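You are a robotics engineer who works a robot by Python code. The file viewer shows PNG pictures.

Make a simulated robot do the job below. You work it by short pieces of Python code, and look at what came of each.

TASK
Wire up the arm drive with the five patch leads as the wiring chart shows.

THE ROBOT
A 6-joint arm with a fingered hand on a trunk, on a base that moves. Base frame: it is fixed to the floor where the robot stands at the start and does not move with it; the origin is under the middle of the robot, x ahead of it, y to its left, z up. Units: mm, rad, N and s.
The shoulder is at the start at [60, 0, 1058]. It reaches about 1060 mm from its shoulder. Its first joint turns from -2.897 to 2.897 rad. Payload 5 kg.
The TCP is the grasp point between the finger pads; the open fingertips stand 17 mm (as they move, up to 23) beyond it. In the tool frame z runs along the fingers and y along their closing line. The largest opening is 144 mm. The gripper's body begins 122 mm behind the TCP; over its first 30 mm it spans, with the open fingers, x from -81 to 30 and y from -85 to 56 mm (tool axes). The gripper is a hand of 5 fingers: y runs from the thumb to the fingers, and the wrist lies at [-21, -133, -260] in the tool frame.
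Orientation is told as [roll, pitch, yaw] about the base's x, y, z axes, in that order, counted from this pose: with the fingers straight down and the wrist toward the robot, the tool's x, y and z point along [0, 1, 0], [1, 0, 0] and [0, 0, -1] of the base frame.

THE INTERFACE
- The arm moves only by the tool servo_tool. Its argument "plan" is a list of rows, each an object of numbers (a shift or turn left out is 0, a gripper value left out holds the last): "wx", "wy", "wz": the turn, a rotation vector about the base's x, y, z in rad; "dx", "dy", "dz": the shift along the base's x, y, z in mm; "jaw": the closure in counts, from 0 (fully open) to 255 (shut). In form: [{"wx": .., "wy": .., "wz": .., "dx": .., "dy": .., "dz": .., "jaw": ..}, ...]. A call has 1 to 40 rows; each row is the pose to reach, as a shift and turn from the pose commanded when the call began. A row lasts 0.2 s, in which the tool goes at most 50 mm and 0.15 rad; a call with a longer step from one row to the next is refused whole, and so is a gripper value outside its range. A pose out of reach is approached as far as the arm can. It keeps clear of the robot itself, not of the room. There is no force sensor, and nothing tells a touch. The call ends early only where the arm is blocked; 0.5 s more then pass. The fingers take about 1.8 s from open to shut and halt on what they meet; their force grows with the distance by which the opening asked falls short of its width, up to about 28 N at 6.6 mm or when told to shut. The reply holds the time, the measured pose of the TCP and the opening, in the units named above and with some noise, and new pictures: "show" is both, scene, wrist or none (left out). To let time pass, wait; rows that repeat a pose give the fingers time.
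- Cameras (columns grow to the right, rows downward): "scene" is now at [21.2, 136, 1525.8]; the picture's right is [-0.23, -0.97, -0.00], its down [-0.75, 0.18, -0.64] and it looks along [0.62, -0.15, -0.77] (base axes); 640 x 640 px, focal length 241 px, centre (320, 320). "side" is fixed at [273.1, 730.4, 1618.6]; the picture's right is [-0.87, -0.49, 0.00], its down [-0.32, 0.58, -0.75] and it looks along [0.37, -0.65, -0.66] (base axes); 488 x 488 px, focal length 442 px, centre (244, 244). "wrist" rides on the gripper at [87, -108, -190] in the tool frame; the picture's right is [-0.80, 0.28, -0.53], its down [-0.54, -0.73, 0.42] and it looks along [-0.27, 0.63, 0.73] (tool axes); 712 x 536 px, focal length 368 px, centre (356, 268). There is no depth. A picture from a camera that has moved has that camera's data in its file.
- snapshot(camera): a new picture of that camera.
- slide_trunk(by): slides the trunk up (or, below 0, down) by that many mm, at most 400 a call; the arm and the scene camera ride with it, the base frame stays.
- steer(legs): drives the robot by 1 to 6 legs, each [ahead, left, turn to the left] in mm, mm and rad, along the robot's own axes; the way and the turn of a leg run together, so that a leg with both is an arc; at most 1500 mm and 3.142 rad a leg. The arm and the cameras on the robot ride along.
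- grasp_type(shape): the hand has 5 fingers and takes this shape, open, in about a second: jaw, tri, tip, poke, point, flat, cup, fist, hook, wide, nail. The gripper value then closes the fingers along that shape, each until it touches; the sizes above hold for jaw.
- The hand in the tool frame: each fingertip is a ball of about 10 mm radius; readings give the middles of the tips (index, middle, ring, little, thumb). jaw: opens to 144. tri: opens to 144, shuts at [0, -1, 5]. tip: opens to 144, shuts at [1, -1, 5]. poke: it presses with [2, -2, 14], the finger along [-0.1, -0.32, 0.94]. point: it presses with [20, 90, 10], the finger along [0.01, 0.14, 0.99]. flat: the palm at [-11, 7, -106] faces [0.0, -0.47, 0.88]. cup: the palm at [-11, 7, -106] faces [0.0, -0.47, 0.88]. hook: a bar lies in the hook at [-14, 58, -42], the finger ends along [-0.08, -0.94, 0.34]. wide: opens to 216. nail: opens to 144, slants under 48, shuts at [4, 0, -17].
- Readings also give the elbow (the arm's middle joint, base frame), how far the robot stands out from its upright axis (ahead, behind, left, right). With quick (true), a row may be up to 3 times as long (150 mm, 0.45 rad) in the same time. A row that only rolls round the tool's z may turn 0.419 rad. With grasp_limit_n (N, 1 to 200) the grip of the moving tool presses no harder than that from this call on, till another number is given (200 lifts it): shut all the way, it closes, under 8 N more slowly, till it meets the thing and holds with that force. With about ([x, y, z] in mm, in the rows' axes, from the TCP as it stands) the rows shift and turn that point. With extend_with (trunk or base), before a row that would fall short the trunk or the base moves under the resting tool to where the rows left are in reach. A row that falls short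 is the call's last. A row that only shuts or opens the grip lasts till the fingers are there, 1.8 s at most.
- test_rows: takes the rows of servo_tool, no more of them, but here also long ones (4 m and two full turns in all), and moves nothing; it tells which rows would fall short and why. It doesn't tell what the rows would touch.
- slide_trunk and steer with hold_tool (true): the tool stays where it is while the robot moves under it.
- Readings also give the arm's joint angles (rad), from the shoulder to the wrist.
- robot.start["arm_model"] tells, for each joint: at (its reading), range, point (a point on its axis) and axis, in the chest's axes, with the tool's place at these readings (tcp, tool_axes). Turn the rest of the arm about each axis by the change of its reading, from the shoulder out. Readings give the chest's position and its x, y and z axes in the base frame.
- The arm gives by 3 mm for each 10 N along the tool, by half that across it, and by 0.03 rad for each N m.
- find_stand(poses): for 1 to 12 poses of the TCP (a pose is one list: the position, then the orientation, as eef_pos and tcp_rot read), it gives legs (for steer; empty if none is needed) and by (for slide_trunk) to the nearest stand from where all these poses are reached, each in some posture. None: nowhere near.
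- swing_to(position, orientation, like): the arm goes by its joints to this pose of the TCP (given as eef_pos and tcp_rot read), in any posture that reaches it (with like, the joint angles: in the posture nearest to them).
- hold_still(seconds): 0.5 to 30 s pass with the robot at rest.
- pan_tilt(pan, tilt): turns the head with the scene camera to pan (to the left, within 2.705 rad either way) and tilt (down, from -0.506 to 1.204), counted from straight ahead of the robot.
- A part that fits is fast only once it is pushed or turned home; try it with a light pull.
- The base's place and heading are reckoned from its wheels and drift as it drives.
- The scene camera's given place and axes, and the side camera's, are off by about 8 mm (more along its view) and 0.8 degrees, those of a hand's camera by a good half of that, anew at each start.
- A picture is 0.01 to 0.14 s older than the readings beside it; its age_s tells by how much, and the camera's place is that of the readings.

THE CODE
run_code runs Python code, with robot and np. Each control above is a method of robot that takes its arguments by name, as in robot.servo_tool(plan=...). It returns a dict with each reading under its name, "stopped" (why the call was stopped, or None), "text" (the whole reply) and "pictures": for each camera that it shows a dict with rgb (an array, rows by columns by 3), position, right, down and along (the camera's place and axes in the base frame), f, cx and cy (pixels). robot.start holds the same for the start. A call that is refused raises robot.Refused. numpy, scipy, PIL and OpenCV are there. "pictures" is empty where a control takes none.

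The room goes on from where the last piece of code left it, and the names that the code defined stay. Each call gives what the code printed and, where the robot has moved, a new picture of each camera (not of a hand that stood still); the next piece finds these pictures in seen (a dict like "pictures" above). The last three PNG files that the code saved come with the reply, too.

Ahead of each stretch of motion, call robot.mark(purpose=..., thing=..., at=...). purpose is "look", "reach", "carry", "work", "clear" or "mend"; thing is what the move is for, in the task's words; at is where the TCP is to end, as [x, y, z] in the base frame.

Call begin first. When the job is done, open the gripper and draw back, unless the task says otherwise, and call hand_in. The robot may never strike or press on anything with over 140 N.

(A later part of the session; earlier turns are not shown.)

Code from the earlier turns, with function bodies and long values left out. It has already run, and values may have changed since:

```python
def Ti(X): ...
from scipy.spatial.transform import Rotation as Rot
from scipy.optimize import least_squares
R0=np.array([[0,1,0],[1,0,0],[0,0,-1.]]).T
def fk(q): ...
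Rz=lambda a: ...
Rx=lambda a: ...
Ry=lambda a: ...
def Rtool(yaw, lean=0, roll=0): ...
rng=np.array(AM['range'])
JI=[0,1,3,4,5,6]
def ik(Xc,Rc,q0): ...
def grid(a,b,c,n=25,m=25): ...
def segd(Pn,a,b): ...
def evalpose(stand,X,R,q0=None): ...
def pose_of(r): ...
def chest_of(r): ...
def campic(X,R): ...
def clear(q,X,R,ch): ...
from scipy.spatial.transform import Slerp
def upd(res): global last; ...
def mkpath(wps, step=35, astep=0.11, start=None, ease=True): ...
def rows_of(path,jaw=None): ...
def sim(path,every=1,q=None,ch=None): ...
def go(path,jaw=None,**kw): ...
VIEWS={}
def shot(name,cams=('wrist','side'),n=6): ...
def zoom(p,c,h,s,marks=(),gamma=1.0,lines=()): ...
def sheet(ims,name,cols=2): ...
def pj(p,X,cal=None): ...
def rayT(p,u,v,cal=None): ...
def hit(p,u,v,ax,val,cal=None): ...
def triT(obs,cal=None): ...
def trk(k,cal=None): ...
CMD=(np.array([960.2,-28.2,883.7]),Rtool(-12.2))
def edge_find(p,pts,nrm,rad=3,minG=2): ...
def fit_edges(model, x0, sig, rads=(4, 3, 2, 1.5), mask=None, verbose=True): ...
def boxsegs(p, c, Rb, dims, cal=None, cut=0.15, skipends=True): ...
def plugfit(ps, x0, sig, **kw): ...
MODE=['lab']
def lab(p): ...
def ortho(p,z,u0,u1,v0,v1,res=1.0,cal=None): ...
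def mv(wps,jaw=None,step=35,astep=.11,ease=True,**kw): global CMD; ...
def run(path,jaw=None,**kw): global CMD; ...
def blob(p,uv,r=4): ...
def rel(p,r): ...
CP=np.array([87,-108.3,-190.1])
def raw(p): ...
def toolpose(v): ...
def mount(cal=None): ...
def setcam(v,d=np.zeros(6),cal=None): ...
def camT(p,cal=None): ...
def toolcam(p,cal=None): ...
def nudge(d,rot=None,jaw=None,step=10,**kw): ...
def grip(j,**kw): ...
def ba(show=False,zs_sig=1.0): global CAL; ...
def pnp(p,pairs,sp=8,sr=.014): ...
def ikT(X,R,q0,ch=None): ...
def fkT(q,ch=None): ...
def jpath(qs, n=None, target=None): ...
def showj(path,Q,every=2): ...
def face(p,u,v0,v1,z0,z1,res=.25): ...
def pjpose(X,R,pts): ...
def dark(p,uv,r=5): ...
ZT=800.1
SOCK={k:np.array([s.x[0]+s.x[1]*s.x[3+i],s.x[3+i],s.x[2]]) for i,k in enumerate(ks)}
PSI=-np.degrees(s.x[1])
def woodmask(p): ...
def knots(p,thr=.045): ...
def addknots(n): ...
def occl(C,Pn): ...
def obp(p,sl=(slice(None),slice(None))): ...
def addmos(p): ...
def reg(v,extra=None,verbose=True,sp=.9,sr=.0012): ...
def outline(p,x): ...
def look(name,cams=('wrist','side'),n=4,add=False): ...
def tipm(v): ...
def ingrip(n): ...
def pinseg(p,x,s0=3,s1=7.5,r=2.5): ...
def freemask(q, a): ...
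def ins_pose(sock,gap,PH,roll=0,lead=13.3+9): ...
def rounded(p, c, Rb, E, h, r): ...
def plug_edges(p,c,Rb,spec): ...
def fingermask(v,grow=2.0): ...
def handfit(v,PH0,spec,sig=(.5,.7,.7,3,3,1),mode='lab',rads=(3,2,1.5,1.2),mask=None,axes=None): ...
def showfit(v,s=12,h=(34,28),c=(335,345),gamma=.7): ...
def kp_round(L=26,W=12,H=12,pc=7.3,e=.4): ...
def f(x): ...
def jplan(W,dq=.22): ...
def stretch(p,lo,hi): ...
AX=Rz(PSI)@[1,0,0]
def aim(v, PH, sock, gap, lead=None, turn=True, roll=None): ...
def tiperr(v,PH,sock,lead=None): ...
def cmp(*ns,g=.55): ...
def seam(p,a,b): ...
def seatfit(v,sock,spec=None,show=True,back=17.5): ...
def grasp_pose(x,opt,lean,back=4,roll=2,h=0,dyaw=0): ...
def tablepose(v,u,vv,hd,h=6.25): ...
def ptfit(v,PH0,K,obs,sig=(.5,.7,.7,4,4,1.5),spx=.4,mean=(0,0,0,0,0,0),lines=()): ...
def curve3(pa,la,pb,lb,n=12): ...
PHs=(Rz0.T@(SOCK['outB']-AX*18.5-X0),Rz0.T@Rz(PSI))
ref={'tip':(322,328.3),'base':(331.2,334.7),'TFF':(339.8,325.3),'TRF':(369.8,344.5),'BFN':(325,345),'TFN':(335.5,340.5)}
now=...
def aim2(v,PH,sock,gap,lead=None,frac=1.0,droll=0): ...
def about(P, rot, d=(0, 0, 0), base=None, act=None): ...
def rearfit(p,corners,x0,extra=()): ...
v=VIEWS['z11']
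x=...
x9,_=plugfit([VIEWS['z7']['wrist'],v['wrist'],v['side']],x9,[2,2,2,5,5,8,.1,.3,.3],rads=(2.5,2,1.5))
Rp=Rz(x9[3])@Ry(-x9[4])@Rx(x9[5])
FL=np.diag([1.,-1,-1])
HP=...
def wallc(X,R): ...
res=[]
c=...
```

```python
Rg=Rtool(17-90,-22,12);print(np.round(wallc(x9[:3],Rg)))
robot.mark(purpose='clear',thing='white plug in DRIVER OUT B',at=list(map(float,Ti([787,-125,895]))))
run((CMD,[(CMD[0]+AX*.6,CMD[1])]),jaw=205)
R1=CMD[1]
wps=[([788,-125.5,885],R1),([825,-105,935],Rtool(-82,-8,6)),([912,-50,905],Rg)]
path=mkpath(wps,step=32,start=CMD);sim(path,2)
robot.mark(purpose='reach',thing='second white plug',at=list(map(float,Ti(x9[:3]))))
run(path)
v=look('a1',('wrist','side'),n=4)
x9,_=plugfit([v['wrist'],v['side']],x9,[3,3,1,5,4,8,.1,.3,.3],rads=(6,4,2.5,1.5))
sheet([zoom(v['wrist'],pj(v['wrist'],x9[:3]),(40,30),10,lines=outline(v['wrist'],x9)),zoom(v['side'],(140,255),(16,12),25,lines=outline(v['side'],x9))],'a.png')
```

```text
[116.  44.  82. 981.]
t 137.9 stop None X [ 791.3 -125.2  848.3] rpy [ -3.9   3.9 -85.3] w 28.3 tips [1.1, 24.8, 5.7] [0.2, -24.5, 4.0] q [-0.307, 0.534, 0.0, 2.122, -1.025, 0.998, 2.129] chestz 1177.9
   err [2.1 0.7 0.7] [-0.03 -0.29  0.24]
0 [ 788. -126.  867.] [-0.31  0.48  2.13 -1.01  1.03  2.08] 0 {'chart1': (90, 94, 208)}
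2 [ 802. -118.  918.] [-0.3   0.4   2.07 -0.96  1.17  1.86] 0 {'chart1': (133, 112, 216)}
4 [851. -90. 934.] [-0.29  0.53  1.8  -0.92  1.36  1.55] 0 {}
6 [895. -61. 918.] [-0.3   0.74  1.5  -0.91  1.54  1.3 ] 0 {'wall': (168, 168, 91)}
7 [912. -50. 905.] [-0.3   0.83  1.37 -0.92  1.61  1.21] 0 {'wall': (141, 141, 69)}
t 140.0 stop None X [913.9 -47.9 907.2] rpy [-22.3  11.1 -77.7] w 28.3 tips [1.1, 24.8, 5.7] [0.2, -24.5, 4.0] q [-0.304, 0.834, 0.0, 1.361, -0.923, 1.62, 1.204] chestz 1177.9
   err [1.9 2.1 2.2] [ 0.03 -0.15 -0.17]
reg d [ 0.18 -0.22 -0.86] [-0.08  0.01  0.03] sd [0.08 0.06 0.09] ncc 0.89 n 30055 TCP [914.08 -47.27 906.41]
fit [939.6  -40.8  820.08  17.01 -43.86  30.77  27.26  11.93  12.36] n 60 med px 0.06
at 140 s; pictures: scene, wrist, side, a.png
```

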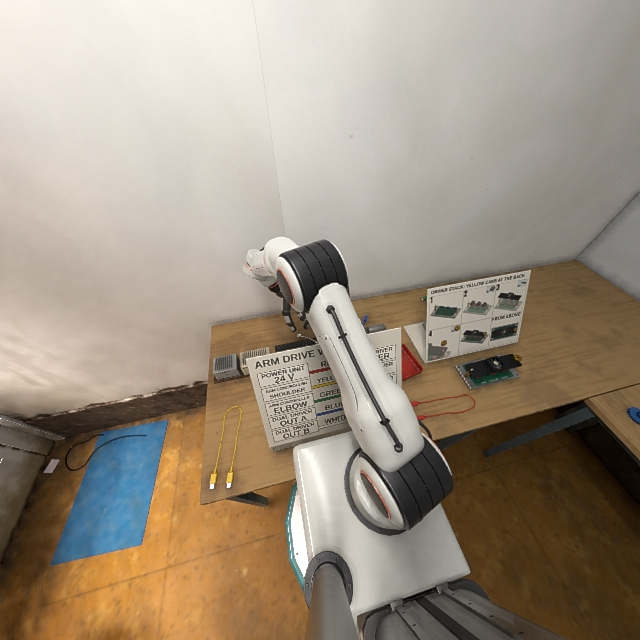

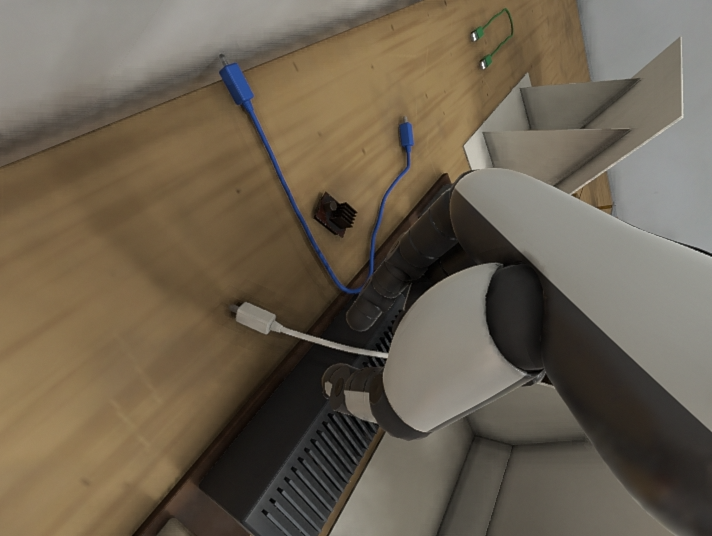

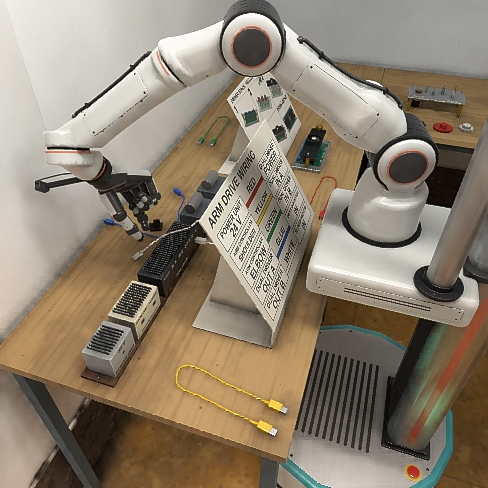

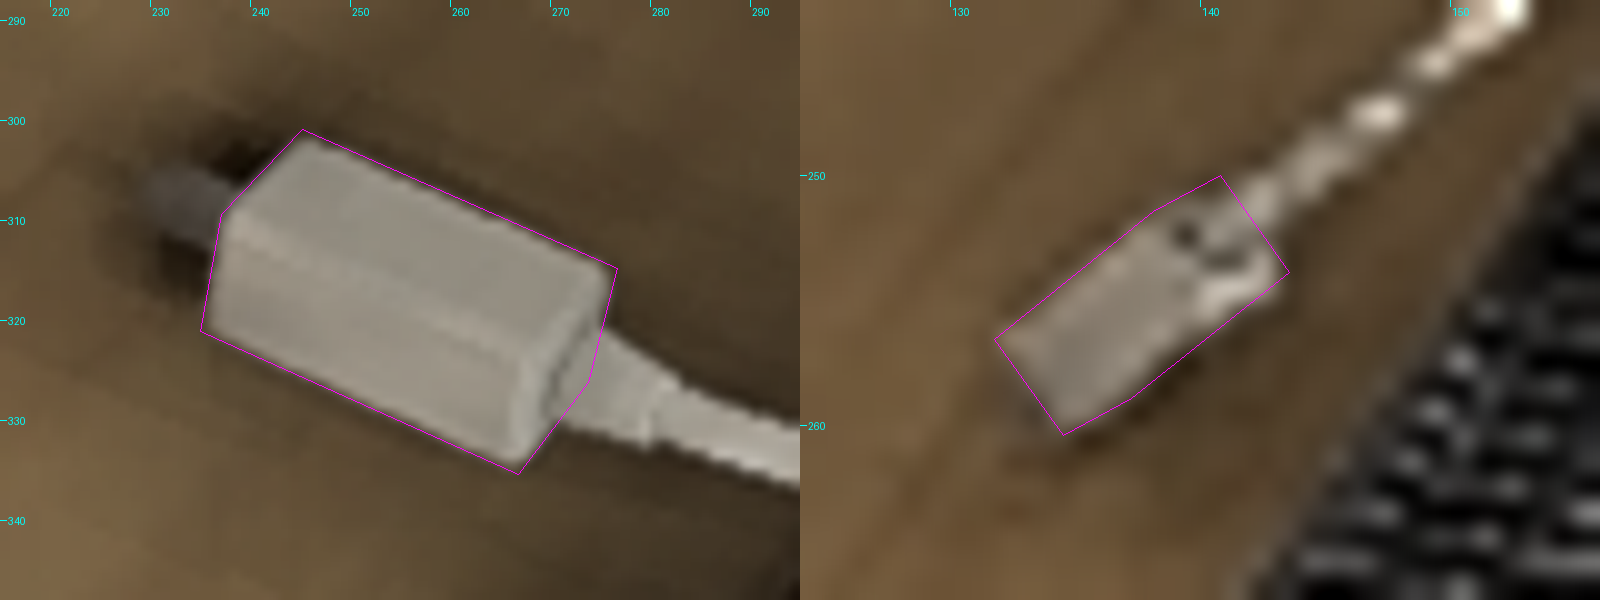

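```python
def RP(x): return Rz(x[3])@Ry(-x[4])@Rx(x[5])
def cmdfor(v,X,R):
    # command that yields the true pose (X,R), from the last registered view
    Xa,Ra=v['tp'];return X-(Xa-v['cmd'][0]),v['cmd'][1]@Ra.T@R
v=VIEWS['a1'];v['cmd']=CMD
Rg=Rtool(17-90,-19,13);MID=np.array([.6,0,4.6])
Xg=x9[:3]-RP(x9)[:,0]*1-Rg@MID;print(np.round(wallc(Xg,Rg)))
tg=cmdfor(v,Xg,Rg)
mv([(tg[0]+[-4,-1,30],tg[1]),tg],step=22)
grip(255,grasp_limit_n=6)
v=look('a2',('wrist',),n=3);v['cmd']=CMD
PHa=(Rg.T@(x9[:3]-Xg),Rg.T@RP(x9))
xn=np.array([950,12,816.5,50,-33,14]);Rn=RP(xn)@PHa[1].T;Xn=xn[:3]-Rn@PHa[0]
print(Xn,Rot.from_matrix(Rn@R0.T).as_euler('xyz',degrees=True),np.round(wallc(Xn,Rn)),(Xn+Rn@[1,25,5])[2],(Xn+Rn@[0,-25,4])[2])
tn=cmdfor(v,Xn,Rn);path=mkpath([((CMD[0]+tn[0])/2+[4,0,5],Slerp([0,1],Rot.from_matrix([CMD[1],tn[1]]))(.5).as_matrix()),tn],step=14,start=CMD);sim(path,2)
zoom(v['wrist'],(340,347),(45,35),10,gamma=.6).save('a.png')
```

```text
[126.  48.  87. 995.]
t 141.4 stop None X [938.9 -43.7 823.8] rpy [-19.5  12.5 -76.9] w 28.3 tips [1.1, 23.7, 5.8] [0.2, -24.5, 4.0] q [-0.29, 0.997, 0.0, 1.279, -0.864, 1.457, 1.304] chestz 1177.6
   err [0.9 0.8 0. ] [0.13 0.04 0.25]
t 142.9 stop None X [939.1 -43.7 824.1] rpy [-19.5  12.4 -76.9] w 8.0 tips [2.0, 11.5, 5.8] [0.3, -18.4, 4.1] q [-0.291, 0.995, 0.0, 1.283, -0.864, 1.452, 1.309] chestz 1177.6
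   err [1.1 0.8 0.3] [ 0.03 -0.04  0.24]
reg d [-0.87  0.85 -0.07] [ 0.01 -0.11 -0.  ] sd [0.03 0.06 0.08] ncc 0.89 n 26188 TCP [938.87 -43.11 824.24]
[949.45  11.52 821.68] [ -9.01  -1.16 -32.77] [270. 196. 100. 994.] 817.0943988947968 817.2236811605122
0 [940. -40. 825.] [-0.31  0.97  1.32 -0.88  1.4   1.33] 0 {'wall': (136, 136, 58)}
2 [945. -29. 827.] [-0.35  0.92  1.41 -0.94  1.27  1.37] 0 {'wall': (163, 160, 83)}
4 [948. -13. 827.] [-0.41  0.86  1.55 -1.05  1.08  1.47] 0 {'wall': (205, 172, 124)}
6 [948.   1. 825.] [-0.45  0.82  1.67 -1.21  0.92  1.6 ] 0 {}
8 [949.  10. 821.] [-0.47  0.8   1.75 -1.36  0.84  1.72] 0 {'chart1': (117, 166, 274)}
at 143 s; pictures: scene, wrist, side, a.png
```

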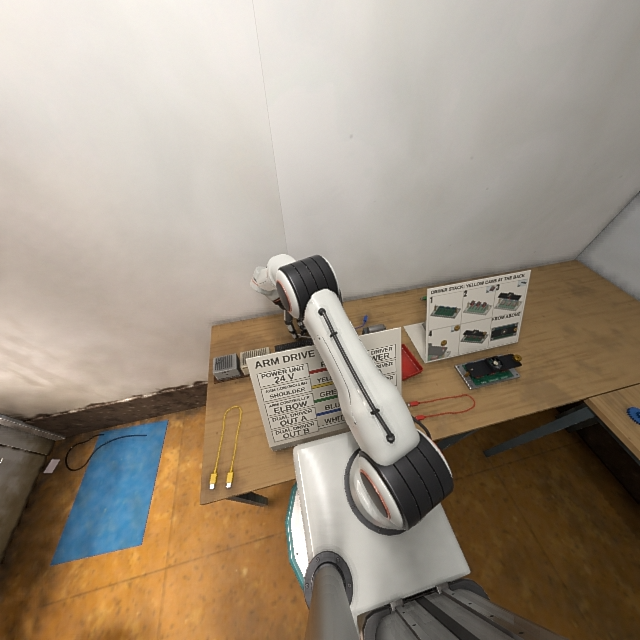

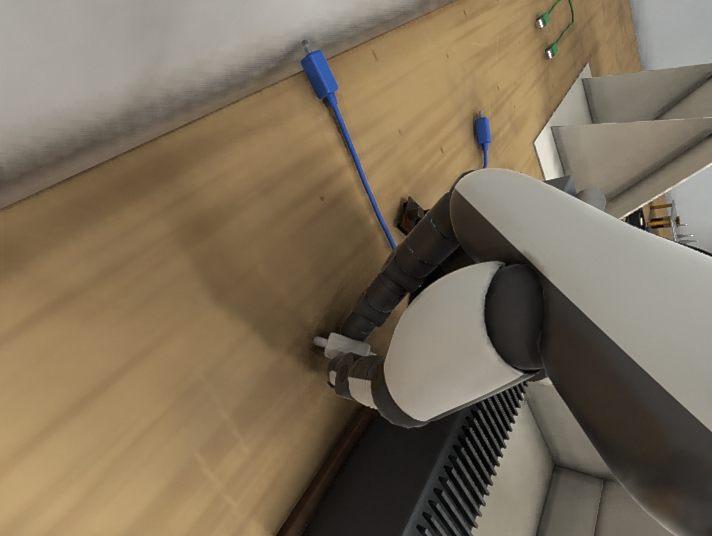

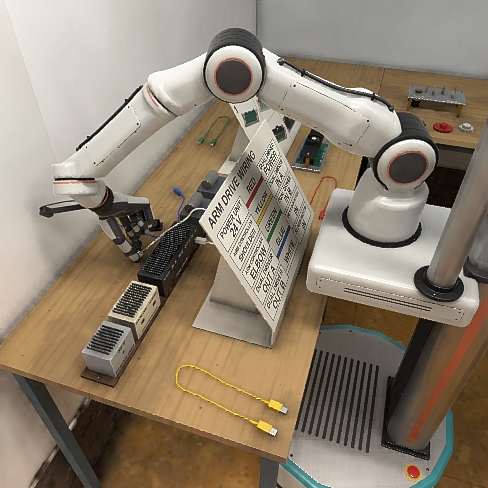

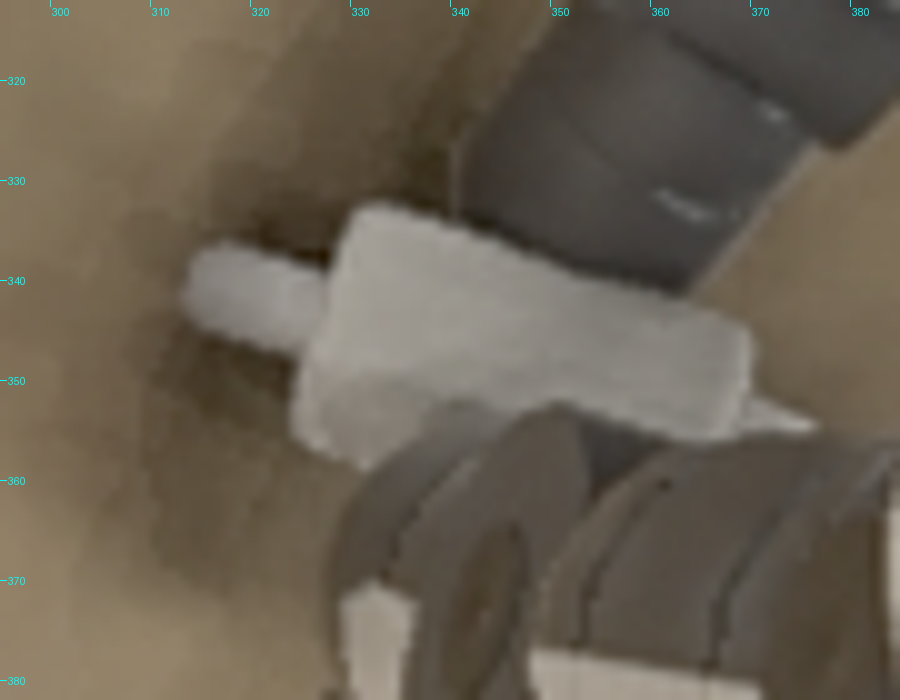

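```python
v=VIEWS['a2']
Rn=Rtool(50-90,-12,6);PHa=(PHa[0]+[0,-3,0],np.array(Ry(-25)))
Xn=np.array([950,12,817.8])-Rn@PHa[0];print(Xn,(Xn+Rn@[1,25,5])[2],(Xn+Rn@[0,-25,4])[2],(Xn+Rn@(PHa[0]+23.6*np.array([np.cos(.436),0,np.sin(.436)])))[2])
tn=cmdfor(v,Xn,Rn);mid=((CMD[0]+tn[0])/2+[4,0,5],Slerp([0,1],Rot.from_matrix([CMD[1],tn[1]]))(.5).as_matrix())
robot.mark(purpose='mend',thing='second white plug',at=list(map(float,Ti(Xn))))
mv([mid,tn],step=14)
grip(205)
v=look('a3',('wrist','side'),n=4);v['cmd']=CMD
xn=np.array([950,12,817.5,50,-37,20,27.2,12,12.2])
sheet([zoom(v['wrist'],(340,347),(45,35),10,gamma=.6,lines=outline(v['wrist'],xn)),zoom(v['side'],pj(v['side'],xn[:3]),(36,28),12,lines=outline(v['side'],xn))],'a.png')
```

```text
[952.29   9.42 822.69] 815.0616875488346 821.3546017231664 803.6568350273922
t 144.9 stop None X [952.9   8.2 821.9] rpy [-11.9   6.  -41.5] w 7.4 tips [2.0, 11.5, 5.8] [0.3, -18.4, 4.1] q [-0.429, 0.857, 0.0, 1.571, -1.075, 0.974, 1.426] chestz 1177.6
   err [ 1.5  0.2 -0.3] [ 0.3  -0.16 -0.03]
t 146.6 stop None X [952.7   8.2 822.1] rpy [-11.9   6.  -41.5] w 25.8 tips [1.0, 24.1, 6.1] [0.5, -25.1, 5.2] q [-0.431, 0.857, 0.0, 1.571, -1.075, 0.976, 1.426] chestz 1177.6
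   err [ 1.3  0.1 -0.1] [ 0.3  -0.16 -0.03]
reg d [-0.58  0.45 -0.29] [-0.   -0.01 -0.04] sd [0.06 0.08 0.13] ncc 0.89 n 15026 TCP [952.26   8.65 822.18]
at 147 s; pictures: scene, wrist, side, a.png
```

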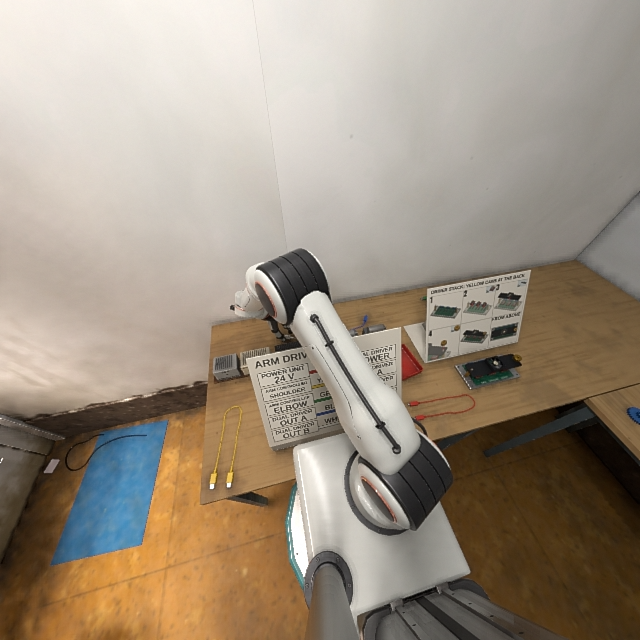

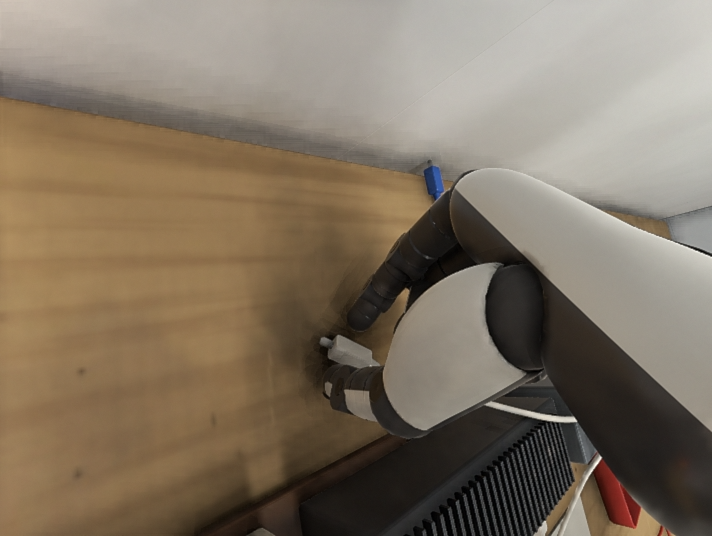

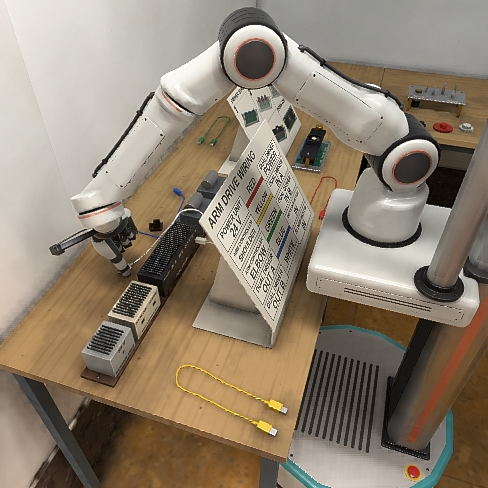

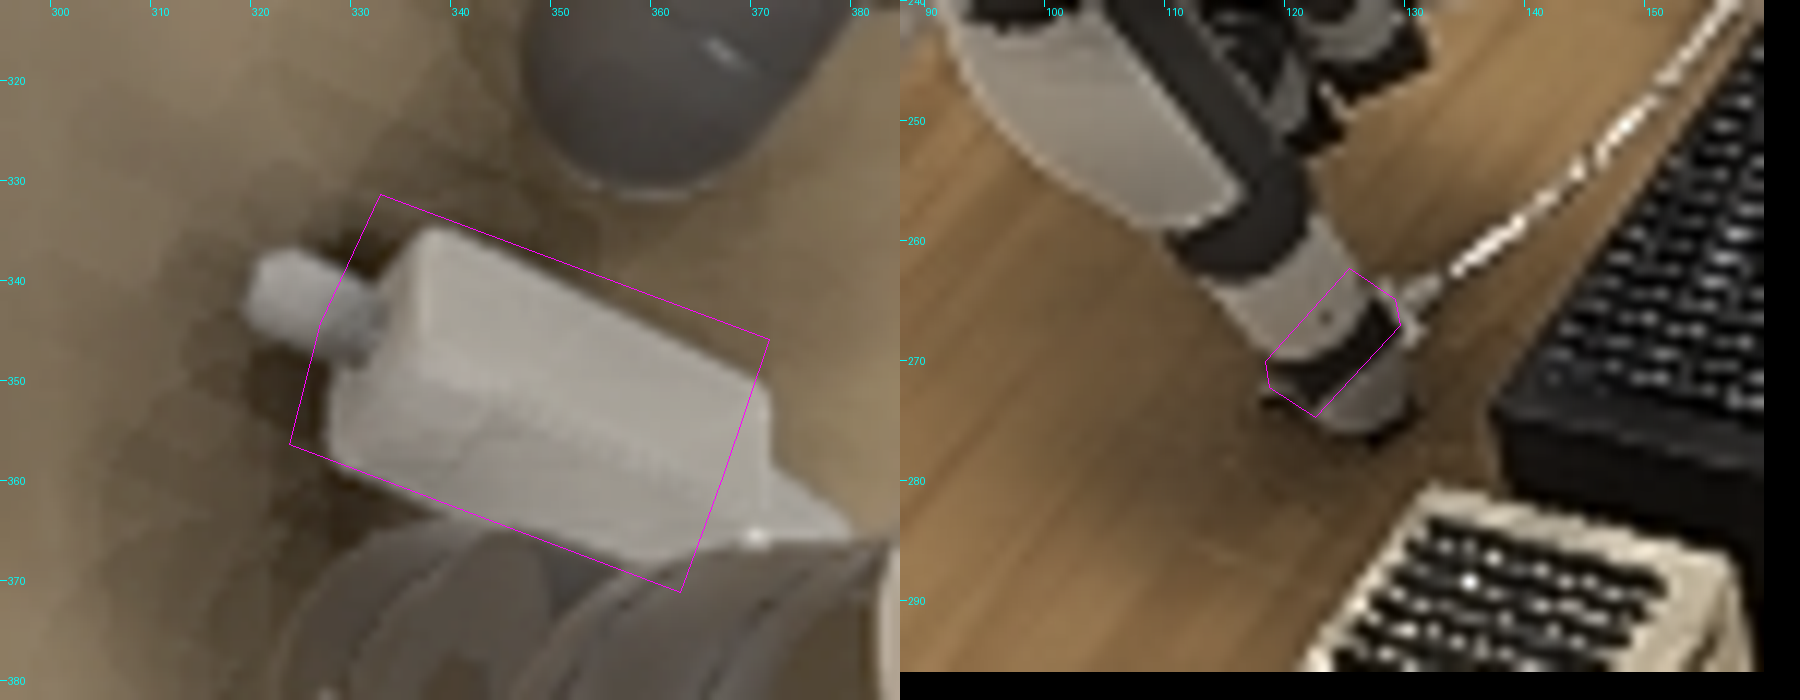

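```python
def lowest(x,L=27.2,W=12.3,pin=10,r=2.75):
    R=RP(x);c=np.array([[i*L/2,j*W/2,k*W/2] for i in(-1,1) for j in(-1,1) for k in(-1,1)])
    return min((x[:3]+c@R.T)[:,2].min(),x[2]+R[2,0]*(L/2+pin)-r*np.sqrt(1-R[2,0]**2))
K2={'tip':[23.3,0,0],'base':[13.6,0,0],'TFF':[13.2,-5.8,5.8],'TFN':[13.2,5.8,5.8],'BFN':[13.2,5.8,-5.8],'TRF':[-13.2,-5.8,5.8],'TRN':[-13.2,5.8,5.8],'BRN':[-13.2,5.8,-5.8],'BFF':[13.2,-5.8,-5.8],'rear':[-13.6,0,0]}
def wfit(obs,x0,ontable=True,K=K2):
    def f(x):
        R=RP(x);r=[(pj(p,x[:3]+R@np.array(K[k]))-uv)/s for p,k,uv,s in obs]
        return np.r_[np.concatenate(r),[(lowest(x)-ZT)/.3] if ontable else []]
    s=least_squares(f,np.array(x0,float));print(s.x,s.fun.round(1),'low',lowest(s.x));return s.x
pw=v['wrist']
x=wfit([(pw,'TFF',(338,335.3),.5),(pw,'TFN',(337,350),.8),(pw,'BFN',(328.3,357),.5),(pw,'TRF',(371.3,351),.5),(pw,'tip',(322.3,340.8),.6),(v['side'],'rear',(129.5,266),.7)],[948,12,812,50,-20,15])
x9=np.r_[x,27.2,12,12.2]
msk=lambda p,a:~((a[:,0]>336)&(a[:,1]>360.5))&~((a[:,0]>369)&(a[:,1]>355))&~((a[:,0]<335)&(a[:,1]<351)&(a[:,1]>337))
x9b,_=plugfit([pw],x9,[1,1,.3,4,4,6,.1,.2,.2],rads=(2.5,1.5),mask=msk);print(lowest(x9b))
sheet([zoom(pw,(345,347),(35,28),12,gamma=.6,lines=outline(pw,x9b),marks=[pj(pw,x9b[:3]+RP(x9b)@np.array(K2[k])) for k in('tip','base','TFN','TRN')])],'a.png',cols=1)
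```

```text
[947.13   4.88 810.55  55.11 -11.43  19.86] [ 2.5 -0.   0.2 -0.5 -0.6  1.2 -0.1 -0.8 -2.7 -0.7  2.9 -0.   0.1] low 800.134912746524
fit [947.14   5.05 810.58  52.54 -15.01  19.81  27.23  12.77  12.27] n 27 med px 0.04
799.459556279881
at 147 s; pictures: a.png
```

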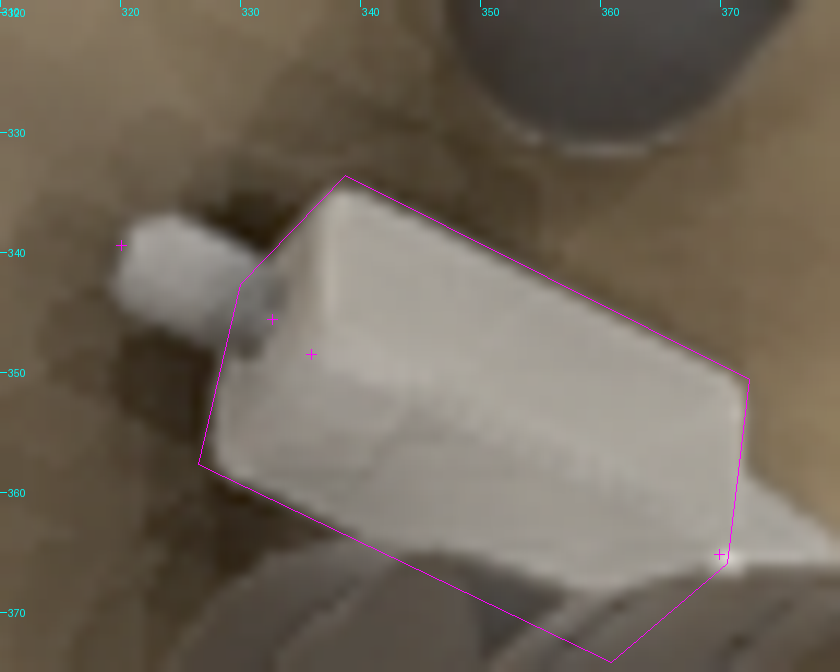

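```python
xp=np.array([947.1,5.0,810.7,53.5,-14,20])
Rg=Rtool(53.5-90,-19,2);P=xp[:3]-RP(xp)[:,0]*4;Xg=P-Rg@[.7,-2,5.2]
print(Xg,'thumb',(Xg+Rg@[.5,-24,4.8])[2]-ZT,'index',(Xg+Rg@[1,24,6])[2]-ZT)
Xg[2]=ZT+13.4-(Rg@[0,-22,4.6])[2];print(Xg,np.round(wallc(Xg,Rg)))
tg=cmdfor(v,Xg,Rg)
robot.mark(purpose='reach',thing='second white plug',at=list(map(float,Ti(Xg))))
mv([tg],step=4,astep=.05)
v=look('a4',('wrist',),n=4);v['cmd']=CMD;print(v['tp'][0]-Xg)
x9b,_=plugfit([VIEWS['a3']['wrist'],v['wrist']],np.r_[xp,27.2,12.4,12.3],[1,1,.5,4,4,6,.1,.2,.2],rads=(2.5,1.5),mask=lambda p,a:msk(p,a) if p is VIEWS['a3']['wrist'] else ~((a[:,0]>336)&(a[:,1]>360.5))&~(a[:,0]>369)&~((a[:,0]<335)&(a[:,1]<350)))
zoom(v['wrist'],(345,347),(35,28),12,gamma=.6,lines=outline(v['wrist'],x9b),marks=tipm(v)).save('a.png')
```

```text
[947.14   1.39 816.74] thumb 12.736736942830362 index 9.856111880384105
[947.14   1.39 817.12] [227. 162.  89. 972.]
t 147.9 stop None X [948.9   2.  818.2] rpy [-18.8   1.9 -36.8] w 27.4 tips [-0.1, 23.3, 5.0] [0.5, -25.1, 5.2] q [-0.473, 0.899, 0.0, 1.548, -1.206, 1.073, 1.382] chestz 1177.6
   err [2.6 1.2 1. ] [ 0.34 -0.29  0.28]
reg d [-1.15  0.21  0.53] [ 0.03  0.01 -0.12] sd [0.06 0.09 0.12] ncc 0.9 n 15064 TCP [947.91   1.84 819.01]
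[0.77 0.45 1.89]
fit [947.28   6.51 812.53  52.66 -14.87  25.59  27.23  12.4   12.36] n 58 med px 0.07
at 148 s; pictures: scene, wrist, side, a.png
```

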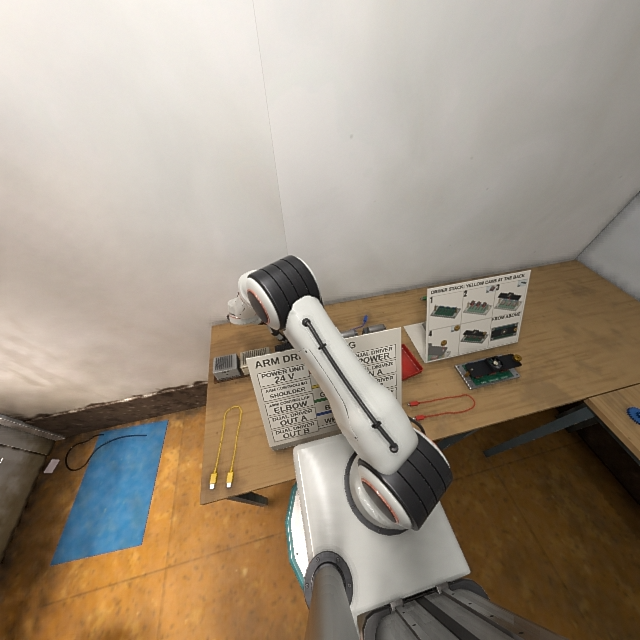

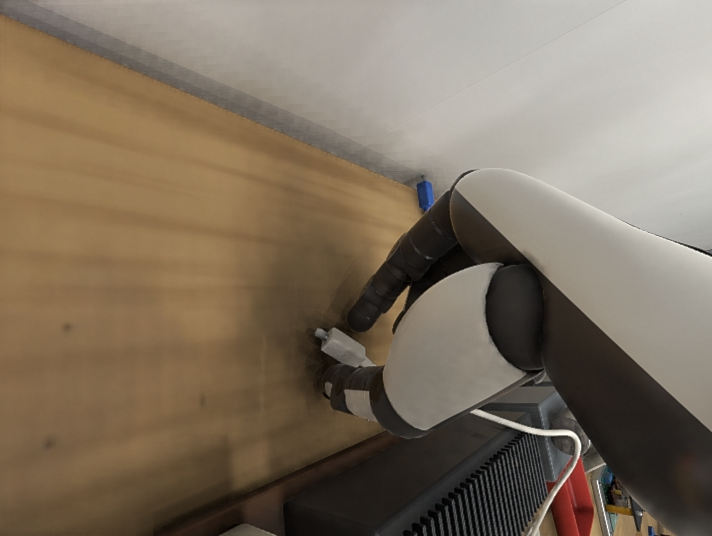

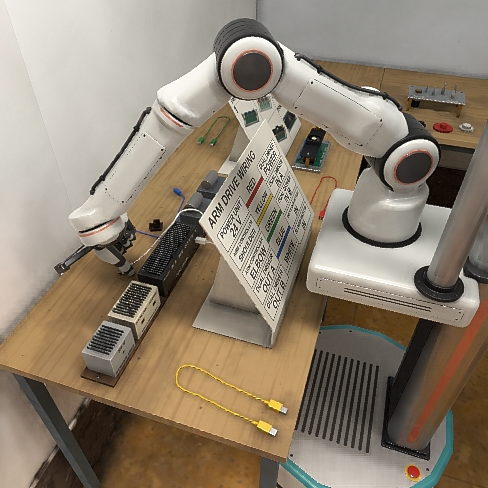

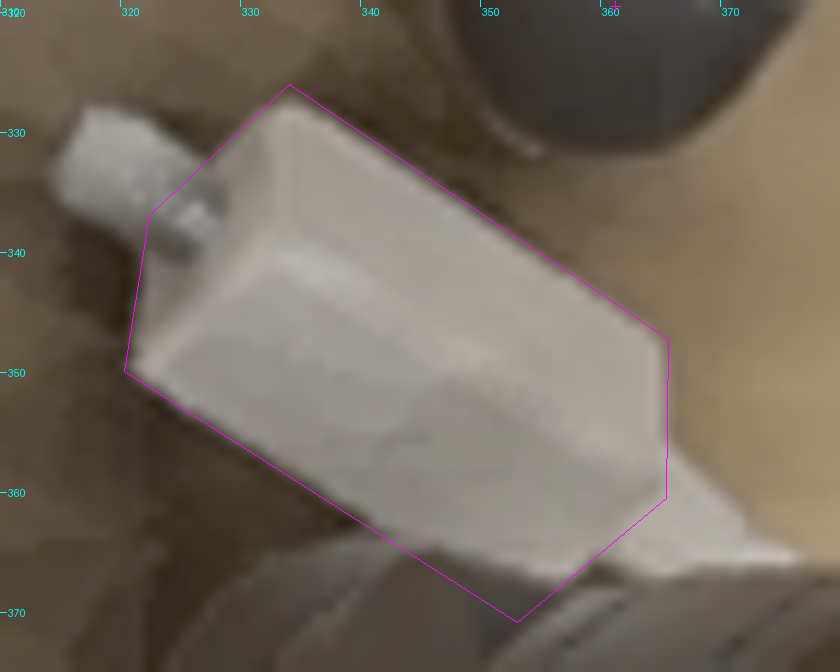

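```python
R2=CMD[1]@Rx(-2)
run((CMD,[(CMD[0]+[-.5,-.5,.7],R2)]))
grip(255,grasp_limit_n=6)
v=look('a5',('wrist',),n=3)
grip(255,grasp_limit_n=200)
v=look('a6',('wrist',),n=3)
sheet([zoom(VIEWS[n]['wrist'],(345,342),(35,28),12,gamma=.6) for n in('a5','a6')],'a.png')
```

```text
t 148.6 stop None X [947.3   1.6 818.7] rpy [-19.1   0.1 -36.3] w 26.6 tips [0.5, 24.3, 5.7] [0.5, -25.1, 5.2] q [-0.485, 0.899, 0.0, 1.562, -1.25, 1.08, 1.421] chestz 1177.6
   err [1.5 1.3 0.8] [0.13 0.02 0.16]
t 149.3 stop None X [949.4   1.  820.5] rpy [-19.1   0.  -36.3] w 9.7 tips [0.6, 19.5, 6.9] [0.5, -17.3, 5.2] q [-0.485, 0.899, 0.0, 1.562, -1.251, 1.082, 1.421] chestz 1177.7
   err [3.6 0.6 2.6] [ 0.06 -0.07  0.16]
reg d [-0.76 -0.09 -0.43] [ 0.03 -0.03 -0.04] sd [0.06 0.09 0.12] ncc 0.9 n 15537 TCP [948.34   0.42 819.14]
t 150.1 stop None X [948.1  -0.2 820.6] rpy [-19.1   0.1 -36.4] w 5.7 tips [2.6, 13.4, 5.9] [-0.3, -15.4, 3.9] q [-0.485, 0.897, 0.0, 1.564, -1.25, 1.084, 1.421] chestz 1177.6
   err [ 2.3 -0.5  2.7] [0.13 0.02 0.04]
reg d [-0.66 -0.1  -0.64] [ 0.02 -0.02  0.01] sd [0.06 0.09 0.12] ncc 0.9 n 15600 TCP [946.79   0.9  819.37]
at 150 s; pictures: scene, wrist, side, a.png
```

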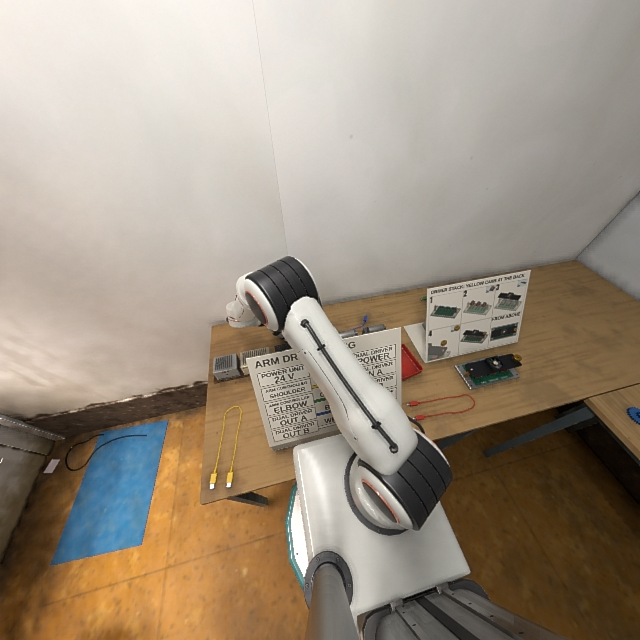

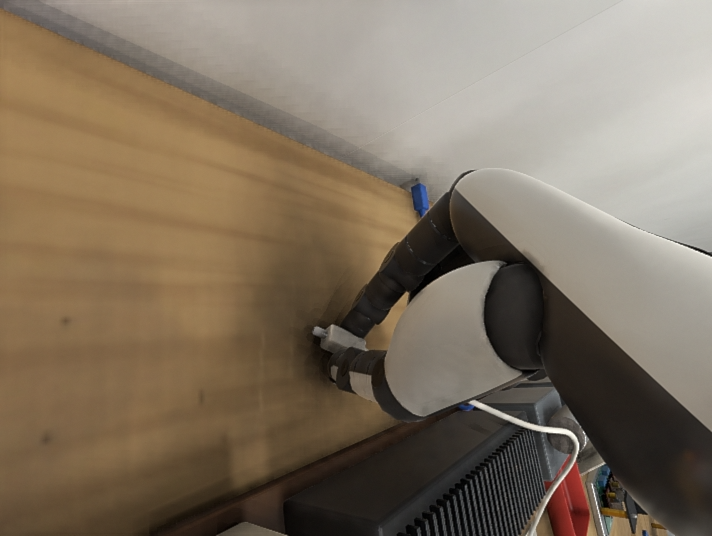

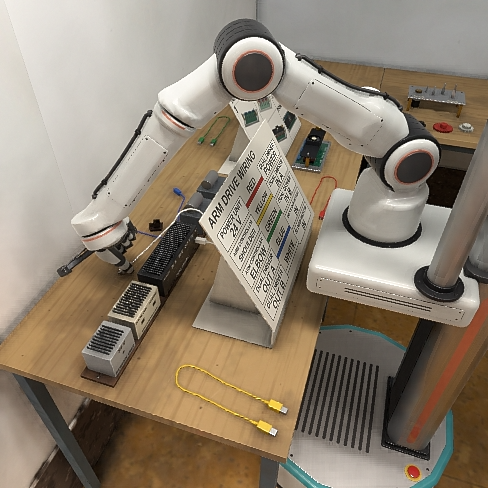

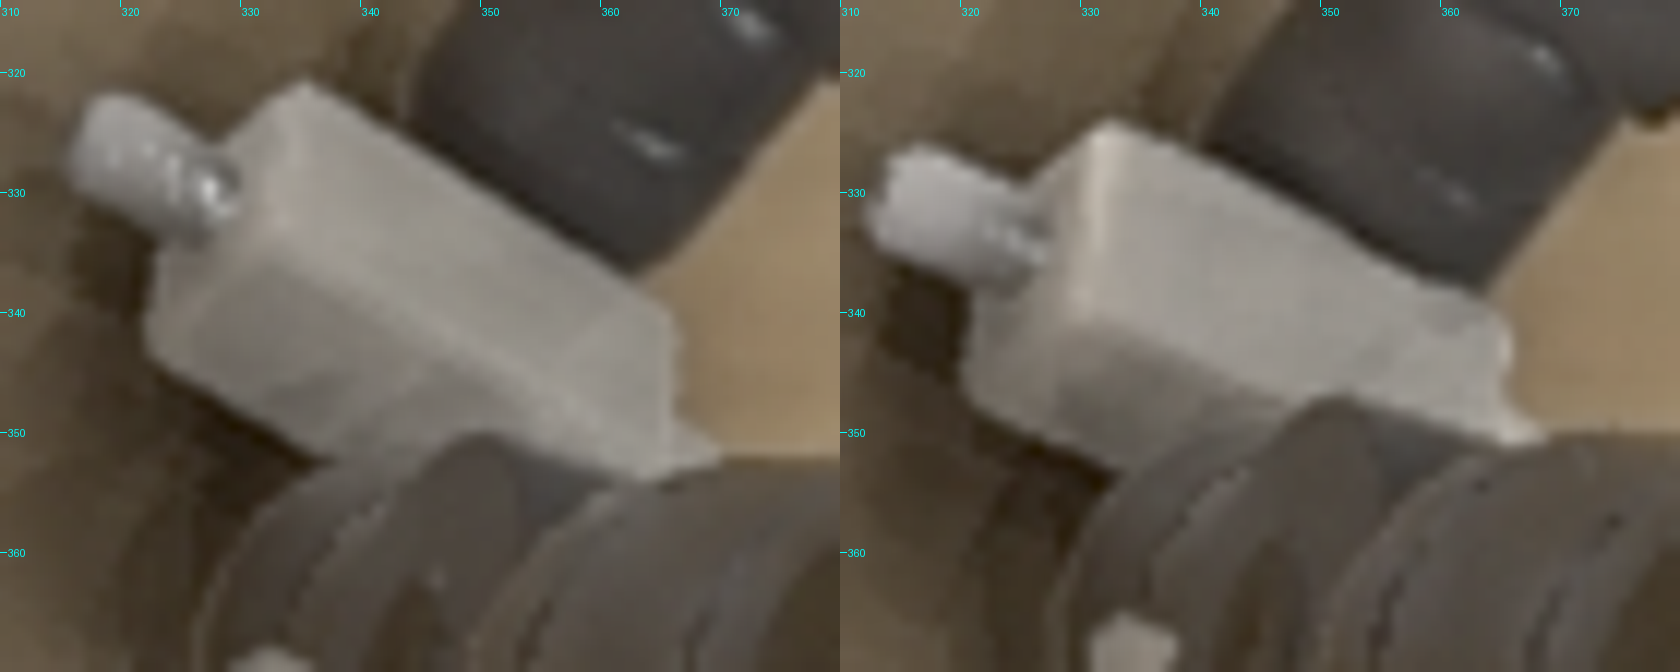

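```python
K2['tip']=[21.3,0,0]
v=VIEWS['a6'];v['cmd']=CMD
X,R=v['tp'];PH0=(R.T@(np.array([947.2,5.5,811.5])-X),R.T@RP([0,0,0,53,-14.5,18]))
PH=ptfit(v,PH0,K2,{'tip':(315.2,330.6),'TFF':(332.3,324.8),'TFN':(330.5,340.3),'BFN':(320.7,346.5),'TRF':(365.5,340.5)},sig=(1.5,1.5,1,8,5,10))
print(PH)
def inspose(sock,gap,PH,hroll=3,lead=23.6):
    # hand pose with the plug's axis on the socket's, hand rolled by hroll
    a=PH[1][:,0];R=Rtool(-90+PSI,0,hroll);R=Rot.from_rotvec(np.cross(R@a,AX)).as_matrix()@R;R=Rot.from_rotvec(np.cross(R@a,AX)).as_matrix()@R
    return sock-AX*gap-R@(PH[0]+a*lead),R
Xi,Ri=inspose(SOCK['m1'],17,PH);print(Xi,Rot.from_matrix(Ri@R0.T).as_euler('xyz',degrees=True))
wps=[([940,-8,862],CMD[1]),([885,-75,935],Rtool(-62,-10,2)),([795,-170,938],Rtool(-88,-5,3)),(Xi+[0,4,48],Ri),(Xi+[-1,-1.5,.6],Ri)]
path=mkpath(wps,step=30,start=CMD);print(len(path[1]));sim(path,2)
```

```text
ptfit [ 0.31 -2.19  1.29  6.58 -4.29 -9.88] res [ 0.7  0.2  0.4 -0.2 -0.5 -0.2 -0.4  0.5 -0.2 -0.1]
(array([6.54, 0.12, 5.58]), array([[ 0.99, -0.13, -0.03],
       [-0.12, -0.98,  0.13],
       [-0.04, -0.13, -0.99]]))
[ 765.18 -223.52  847.89] [ -2.91   2.82 -96.39]
17
0 [944.  -2. 836.] [-0.48  0.86  1.59 -1.25  1.09  1.4 ] 0 {}
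2 [938. -11. 870.] [-0.47  0.77  1.64 -1.23  1.12  1.38] 0 {}
4 [921. -32. 905.] [-0.44  0.67  1.7  -1.17  1.18  1.43] 0 {}
6 [892. -67. 933.] [-0.38  0.54  1.82 -1.1   1.2   1.53] 0 {}
8 [ 849. -111.  937.] [-0.32  0.45  1.96 -1.06  1.2   1.7 ] 0 {}
10 [ 803. -160.  938.] [-0.23  0.35  2.1  -1.02  1.19  1.84] 0 {'chart1': (142, 111, 216)}
12 [ 773. -204.  920.] [-0.14  0.33  2.2  -1.02  1.11  1.98] 0 {'chart1': (115, 86, 195), 'rib1': (220, 118, 263)}
14 [ 765. -222.  885.] [-0.1   0.4   2.22 -1.05  1.03  2.11] 0 {'chart1': (92, 83, 194), 'rib1': (204, 96, 240)}
16 [ 764. -225.  848.] [-0.09  0.49  2.21 -1.08  0.96  2.21] 0 {'chart1': (77, 87, 205), 'rib1': (185, 86, 230)}
at 150 s; pictures: none, as the robot has not moved
```

```python
robot.mark(purpose='carry',thing='white lead to ELBOW MOTOR IN',at=list(map(float,Ti(Xi+AX*22))))
run(path)
v=look('a7',('wrist','side'),n=6);v['cmd']=CMD
p=toolcam(v['wrist']);v['marks']=[pj(p,PH[0]+PH[1]@K2[k]) for k in ('tip','base','TFF','TFN','BFN','TRF')]
sheet([zoom(VIEWS[n]['wrist'],(340,340),(32,24),13,gamma=.6,marks=v['marks']) for n in('a7','a6')],'a.png')
```

```text
t 154.1 stop None X [ 764.6 -226.2  848.1] rpy [ -2.8   3.  -96.3] w 6.8 tips [3.0, 13.5, 6.0] [2.1, -13.0, 3.9] q [-0.093, 0.494, 0.0, 2.208, -1.079, 0.955, 2.204] chestz 1176.9
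   err [ 0.4 -1.2 -0.4] [ 0.2  -0.13  0.07]
reg d [0.33 1.59 0.47] [-0.05 -0.11  0.06] sd [0.05 0.09 0.11] ncc 0.85 n 16853 TCP [ 765.43 -224.46  847.95]
at 154 s; pictures: scene, wrist, side, a.png
```

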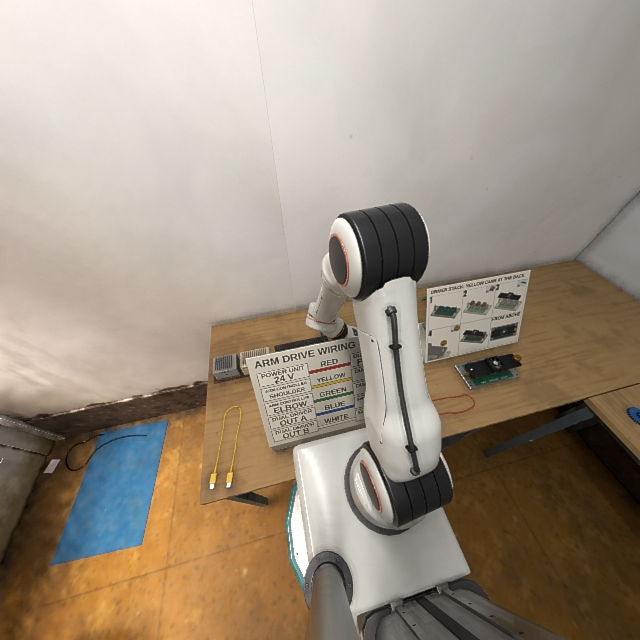

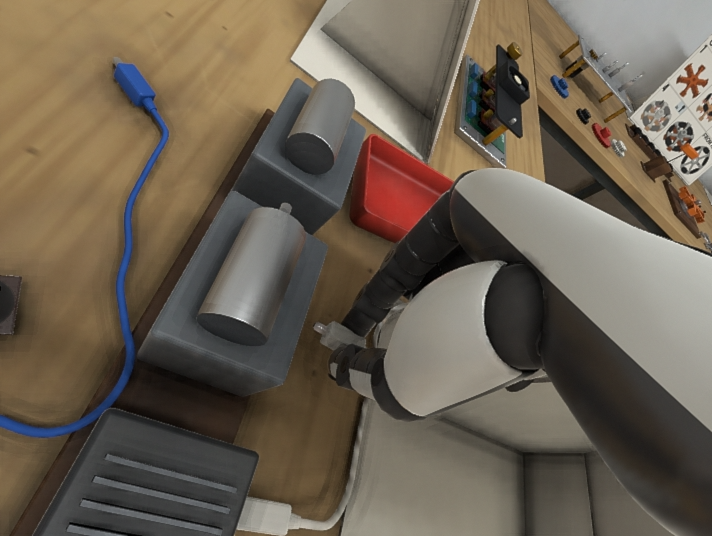

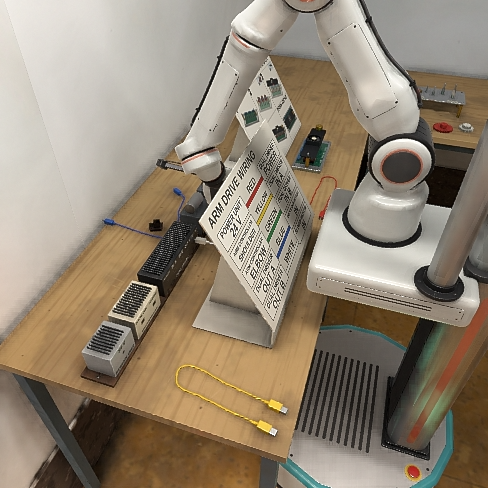

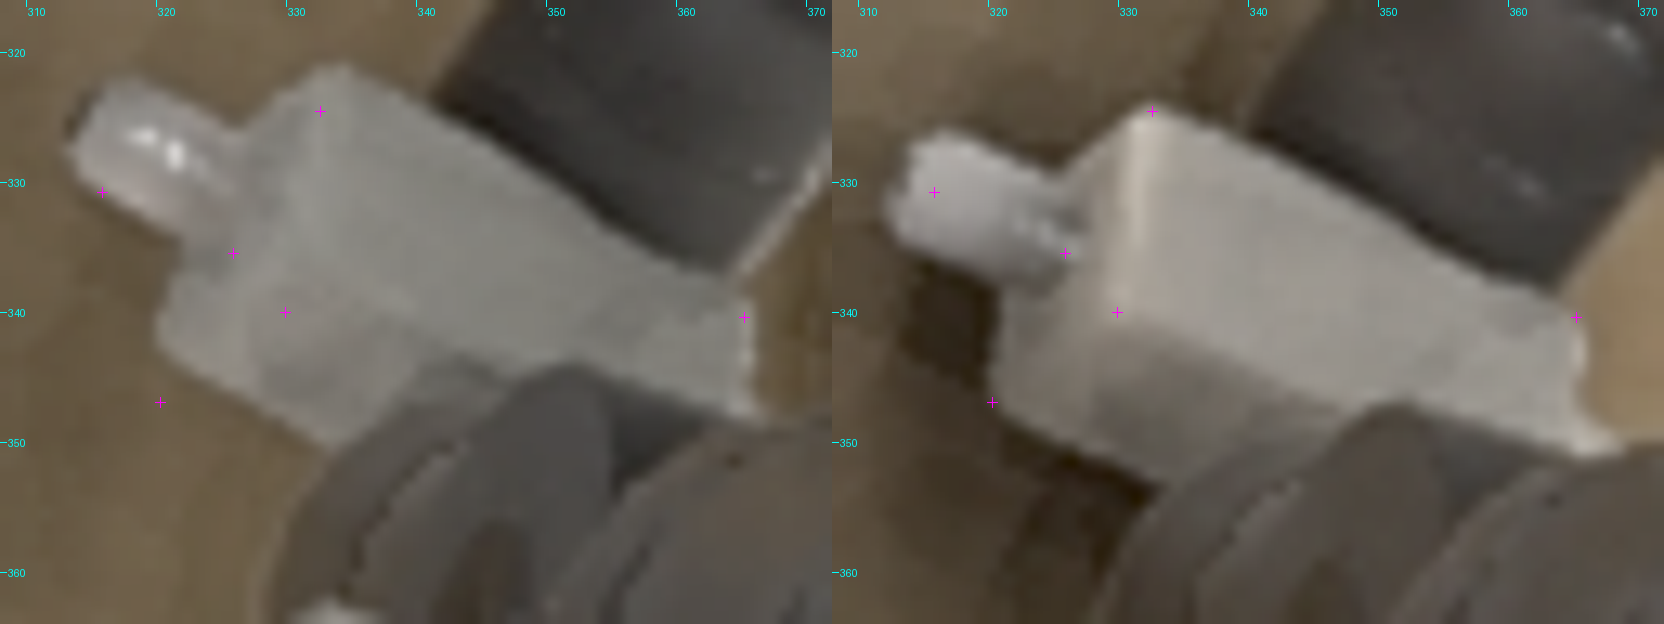

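```python
def hfit(v,obs,x0,pri,K=K2,show=True):
    # x: centre (tool), yaw, pitch, roll of the plug against the tool's x ; pri(x,c,Rb)-> extra residuals
    p=toolcam(v['wrist'])
    def pose(x): return x[:3],FL@Rz(x[3])@Ry(-x[4])@Rx(x[5])
    def f(x):
        c,Rb=pose(x);return np.r_[np.concatenate([(pj(p,c+Rb@np.array(K[k]))-uv[:2])/(uv[2] if len(uv)>2 else .45) for k,uv in obs.items()]),pri(x,c,Rb)]
    s=least_squares(f,np.array(x0,float));c,Rb=pose(s.x);cov=np.linalg.inv(s.jac.T@s.jac)
    tp=np.array(v['r']['fingertips']);m=(tp[0]+tp[4])/2;at=c+Rb[:,0]*(m[0]-c[0])
    print('x',s.x,'sd',np.sqrt(np.diag(cov)).round(1),'res',s.fun.round(1),'\n axis-mid',at-m,'tip',c+Rb@np.array(K['tip']))
    v['marks']=[pj(p,c+Rb@np.array(K[k])) for k in obs];return c,Rb
ref3={k:ref[k] for k in('tip','TFF','TRF','BFN','TFN')}
P1=hfit(VIEWS['z3'],ref3,[3,-1,4.5,-3,4,0],lambda x,c,Rb:[((c+Rb[:,0]*21.3)[2]-2.76)/.1,(x[4]-4.6)/2,(x[3]+3)/2.5]);print('PHs tip',PHs[0]+PHs[1][:,0]*21.3)
P1b=hfit(VIEWS['z5'],{k:now[k] for k in ref3},[3,-1,4.5,-9,4,0],lambda x,c,Rb:[((c+Rb[:,0]*21.3)[2]-2.9)/.5,(x[4]-4.3)/3])
zoom(v['wrist'],(340,335),(30,20),20,gamma=.8).save('a.png')
```

```text
x [3.49 0.65 4.94 1.28 5.88 2.62] sd [0.1 0.3 0.4 0.7 0.9 1.9] res [ 1.1  1.   0.2 -0.8  0.4  0.4 -0.7  0.2 -0.9 -0.8  0.   0.6  1.7] 
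 axis-mid [0.02 1.01 1.34] tip [24.67  0.17  2.76]
PHs tip [24.31 -0.16  2.79]
x [ 4.21  0.78  5.27 -4.63  6.34  2.91] sd [0.2 0.4 0.6 0.8 1.1 1.9] res [ 1.   1.2  0.1  0.   0.6 -0.2 -1.5 -0.3 -0.2 -0.8  0.   0.7] 
 axis-mid [0.02 1.1  1.21] tip [25.31  2.49  2.92]
at 154 s; pictures: a.png
```

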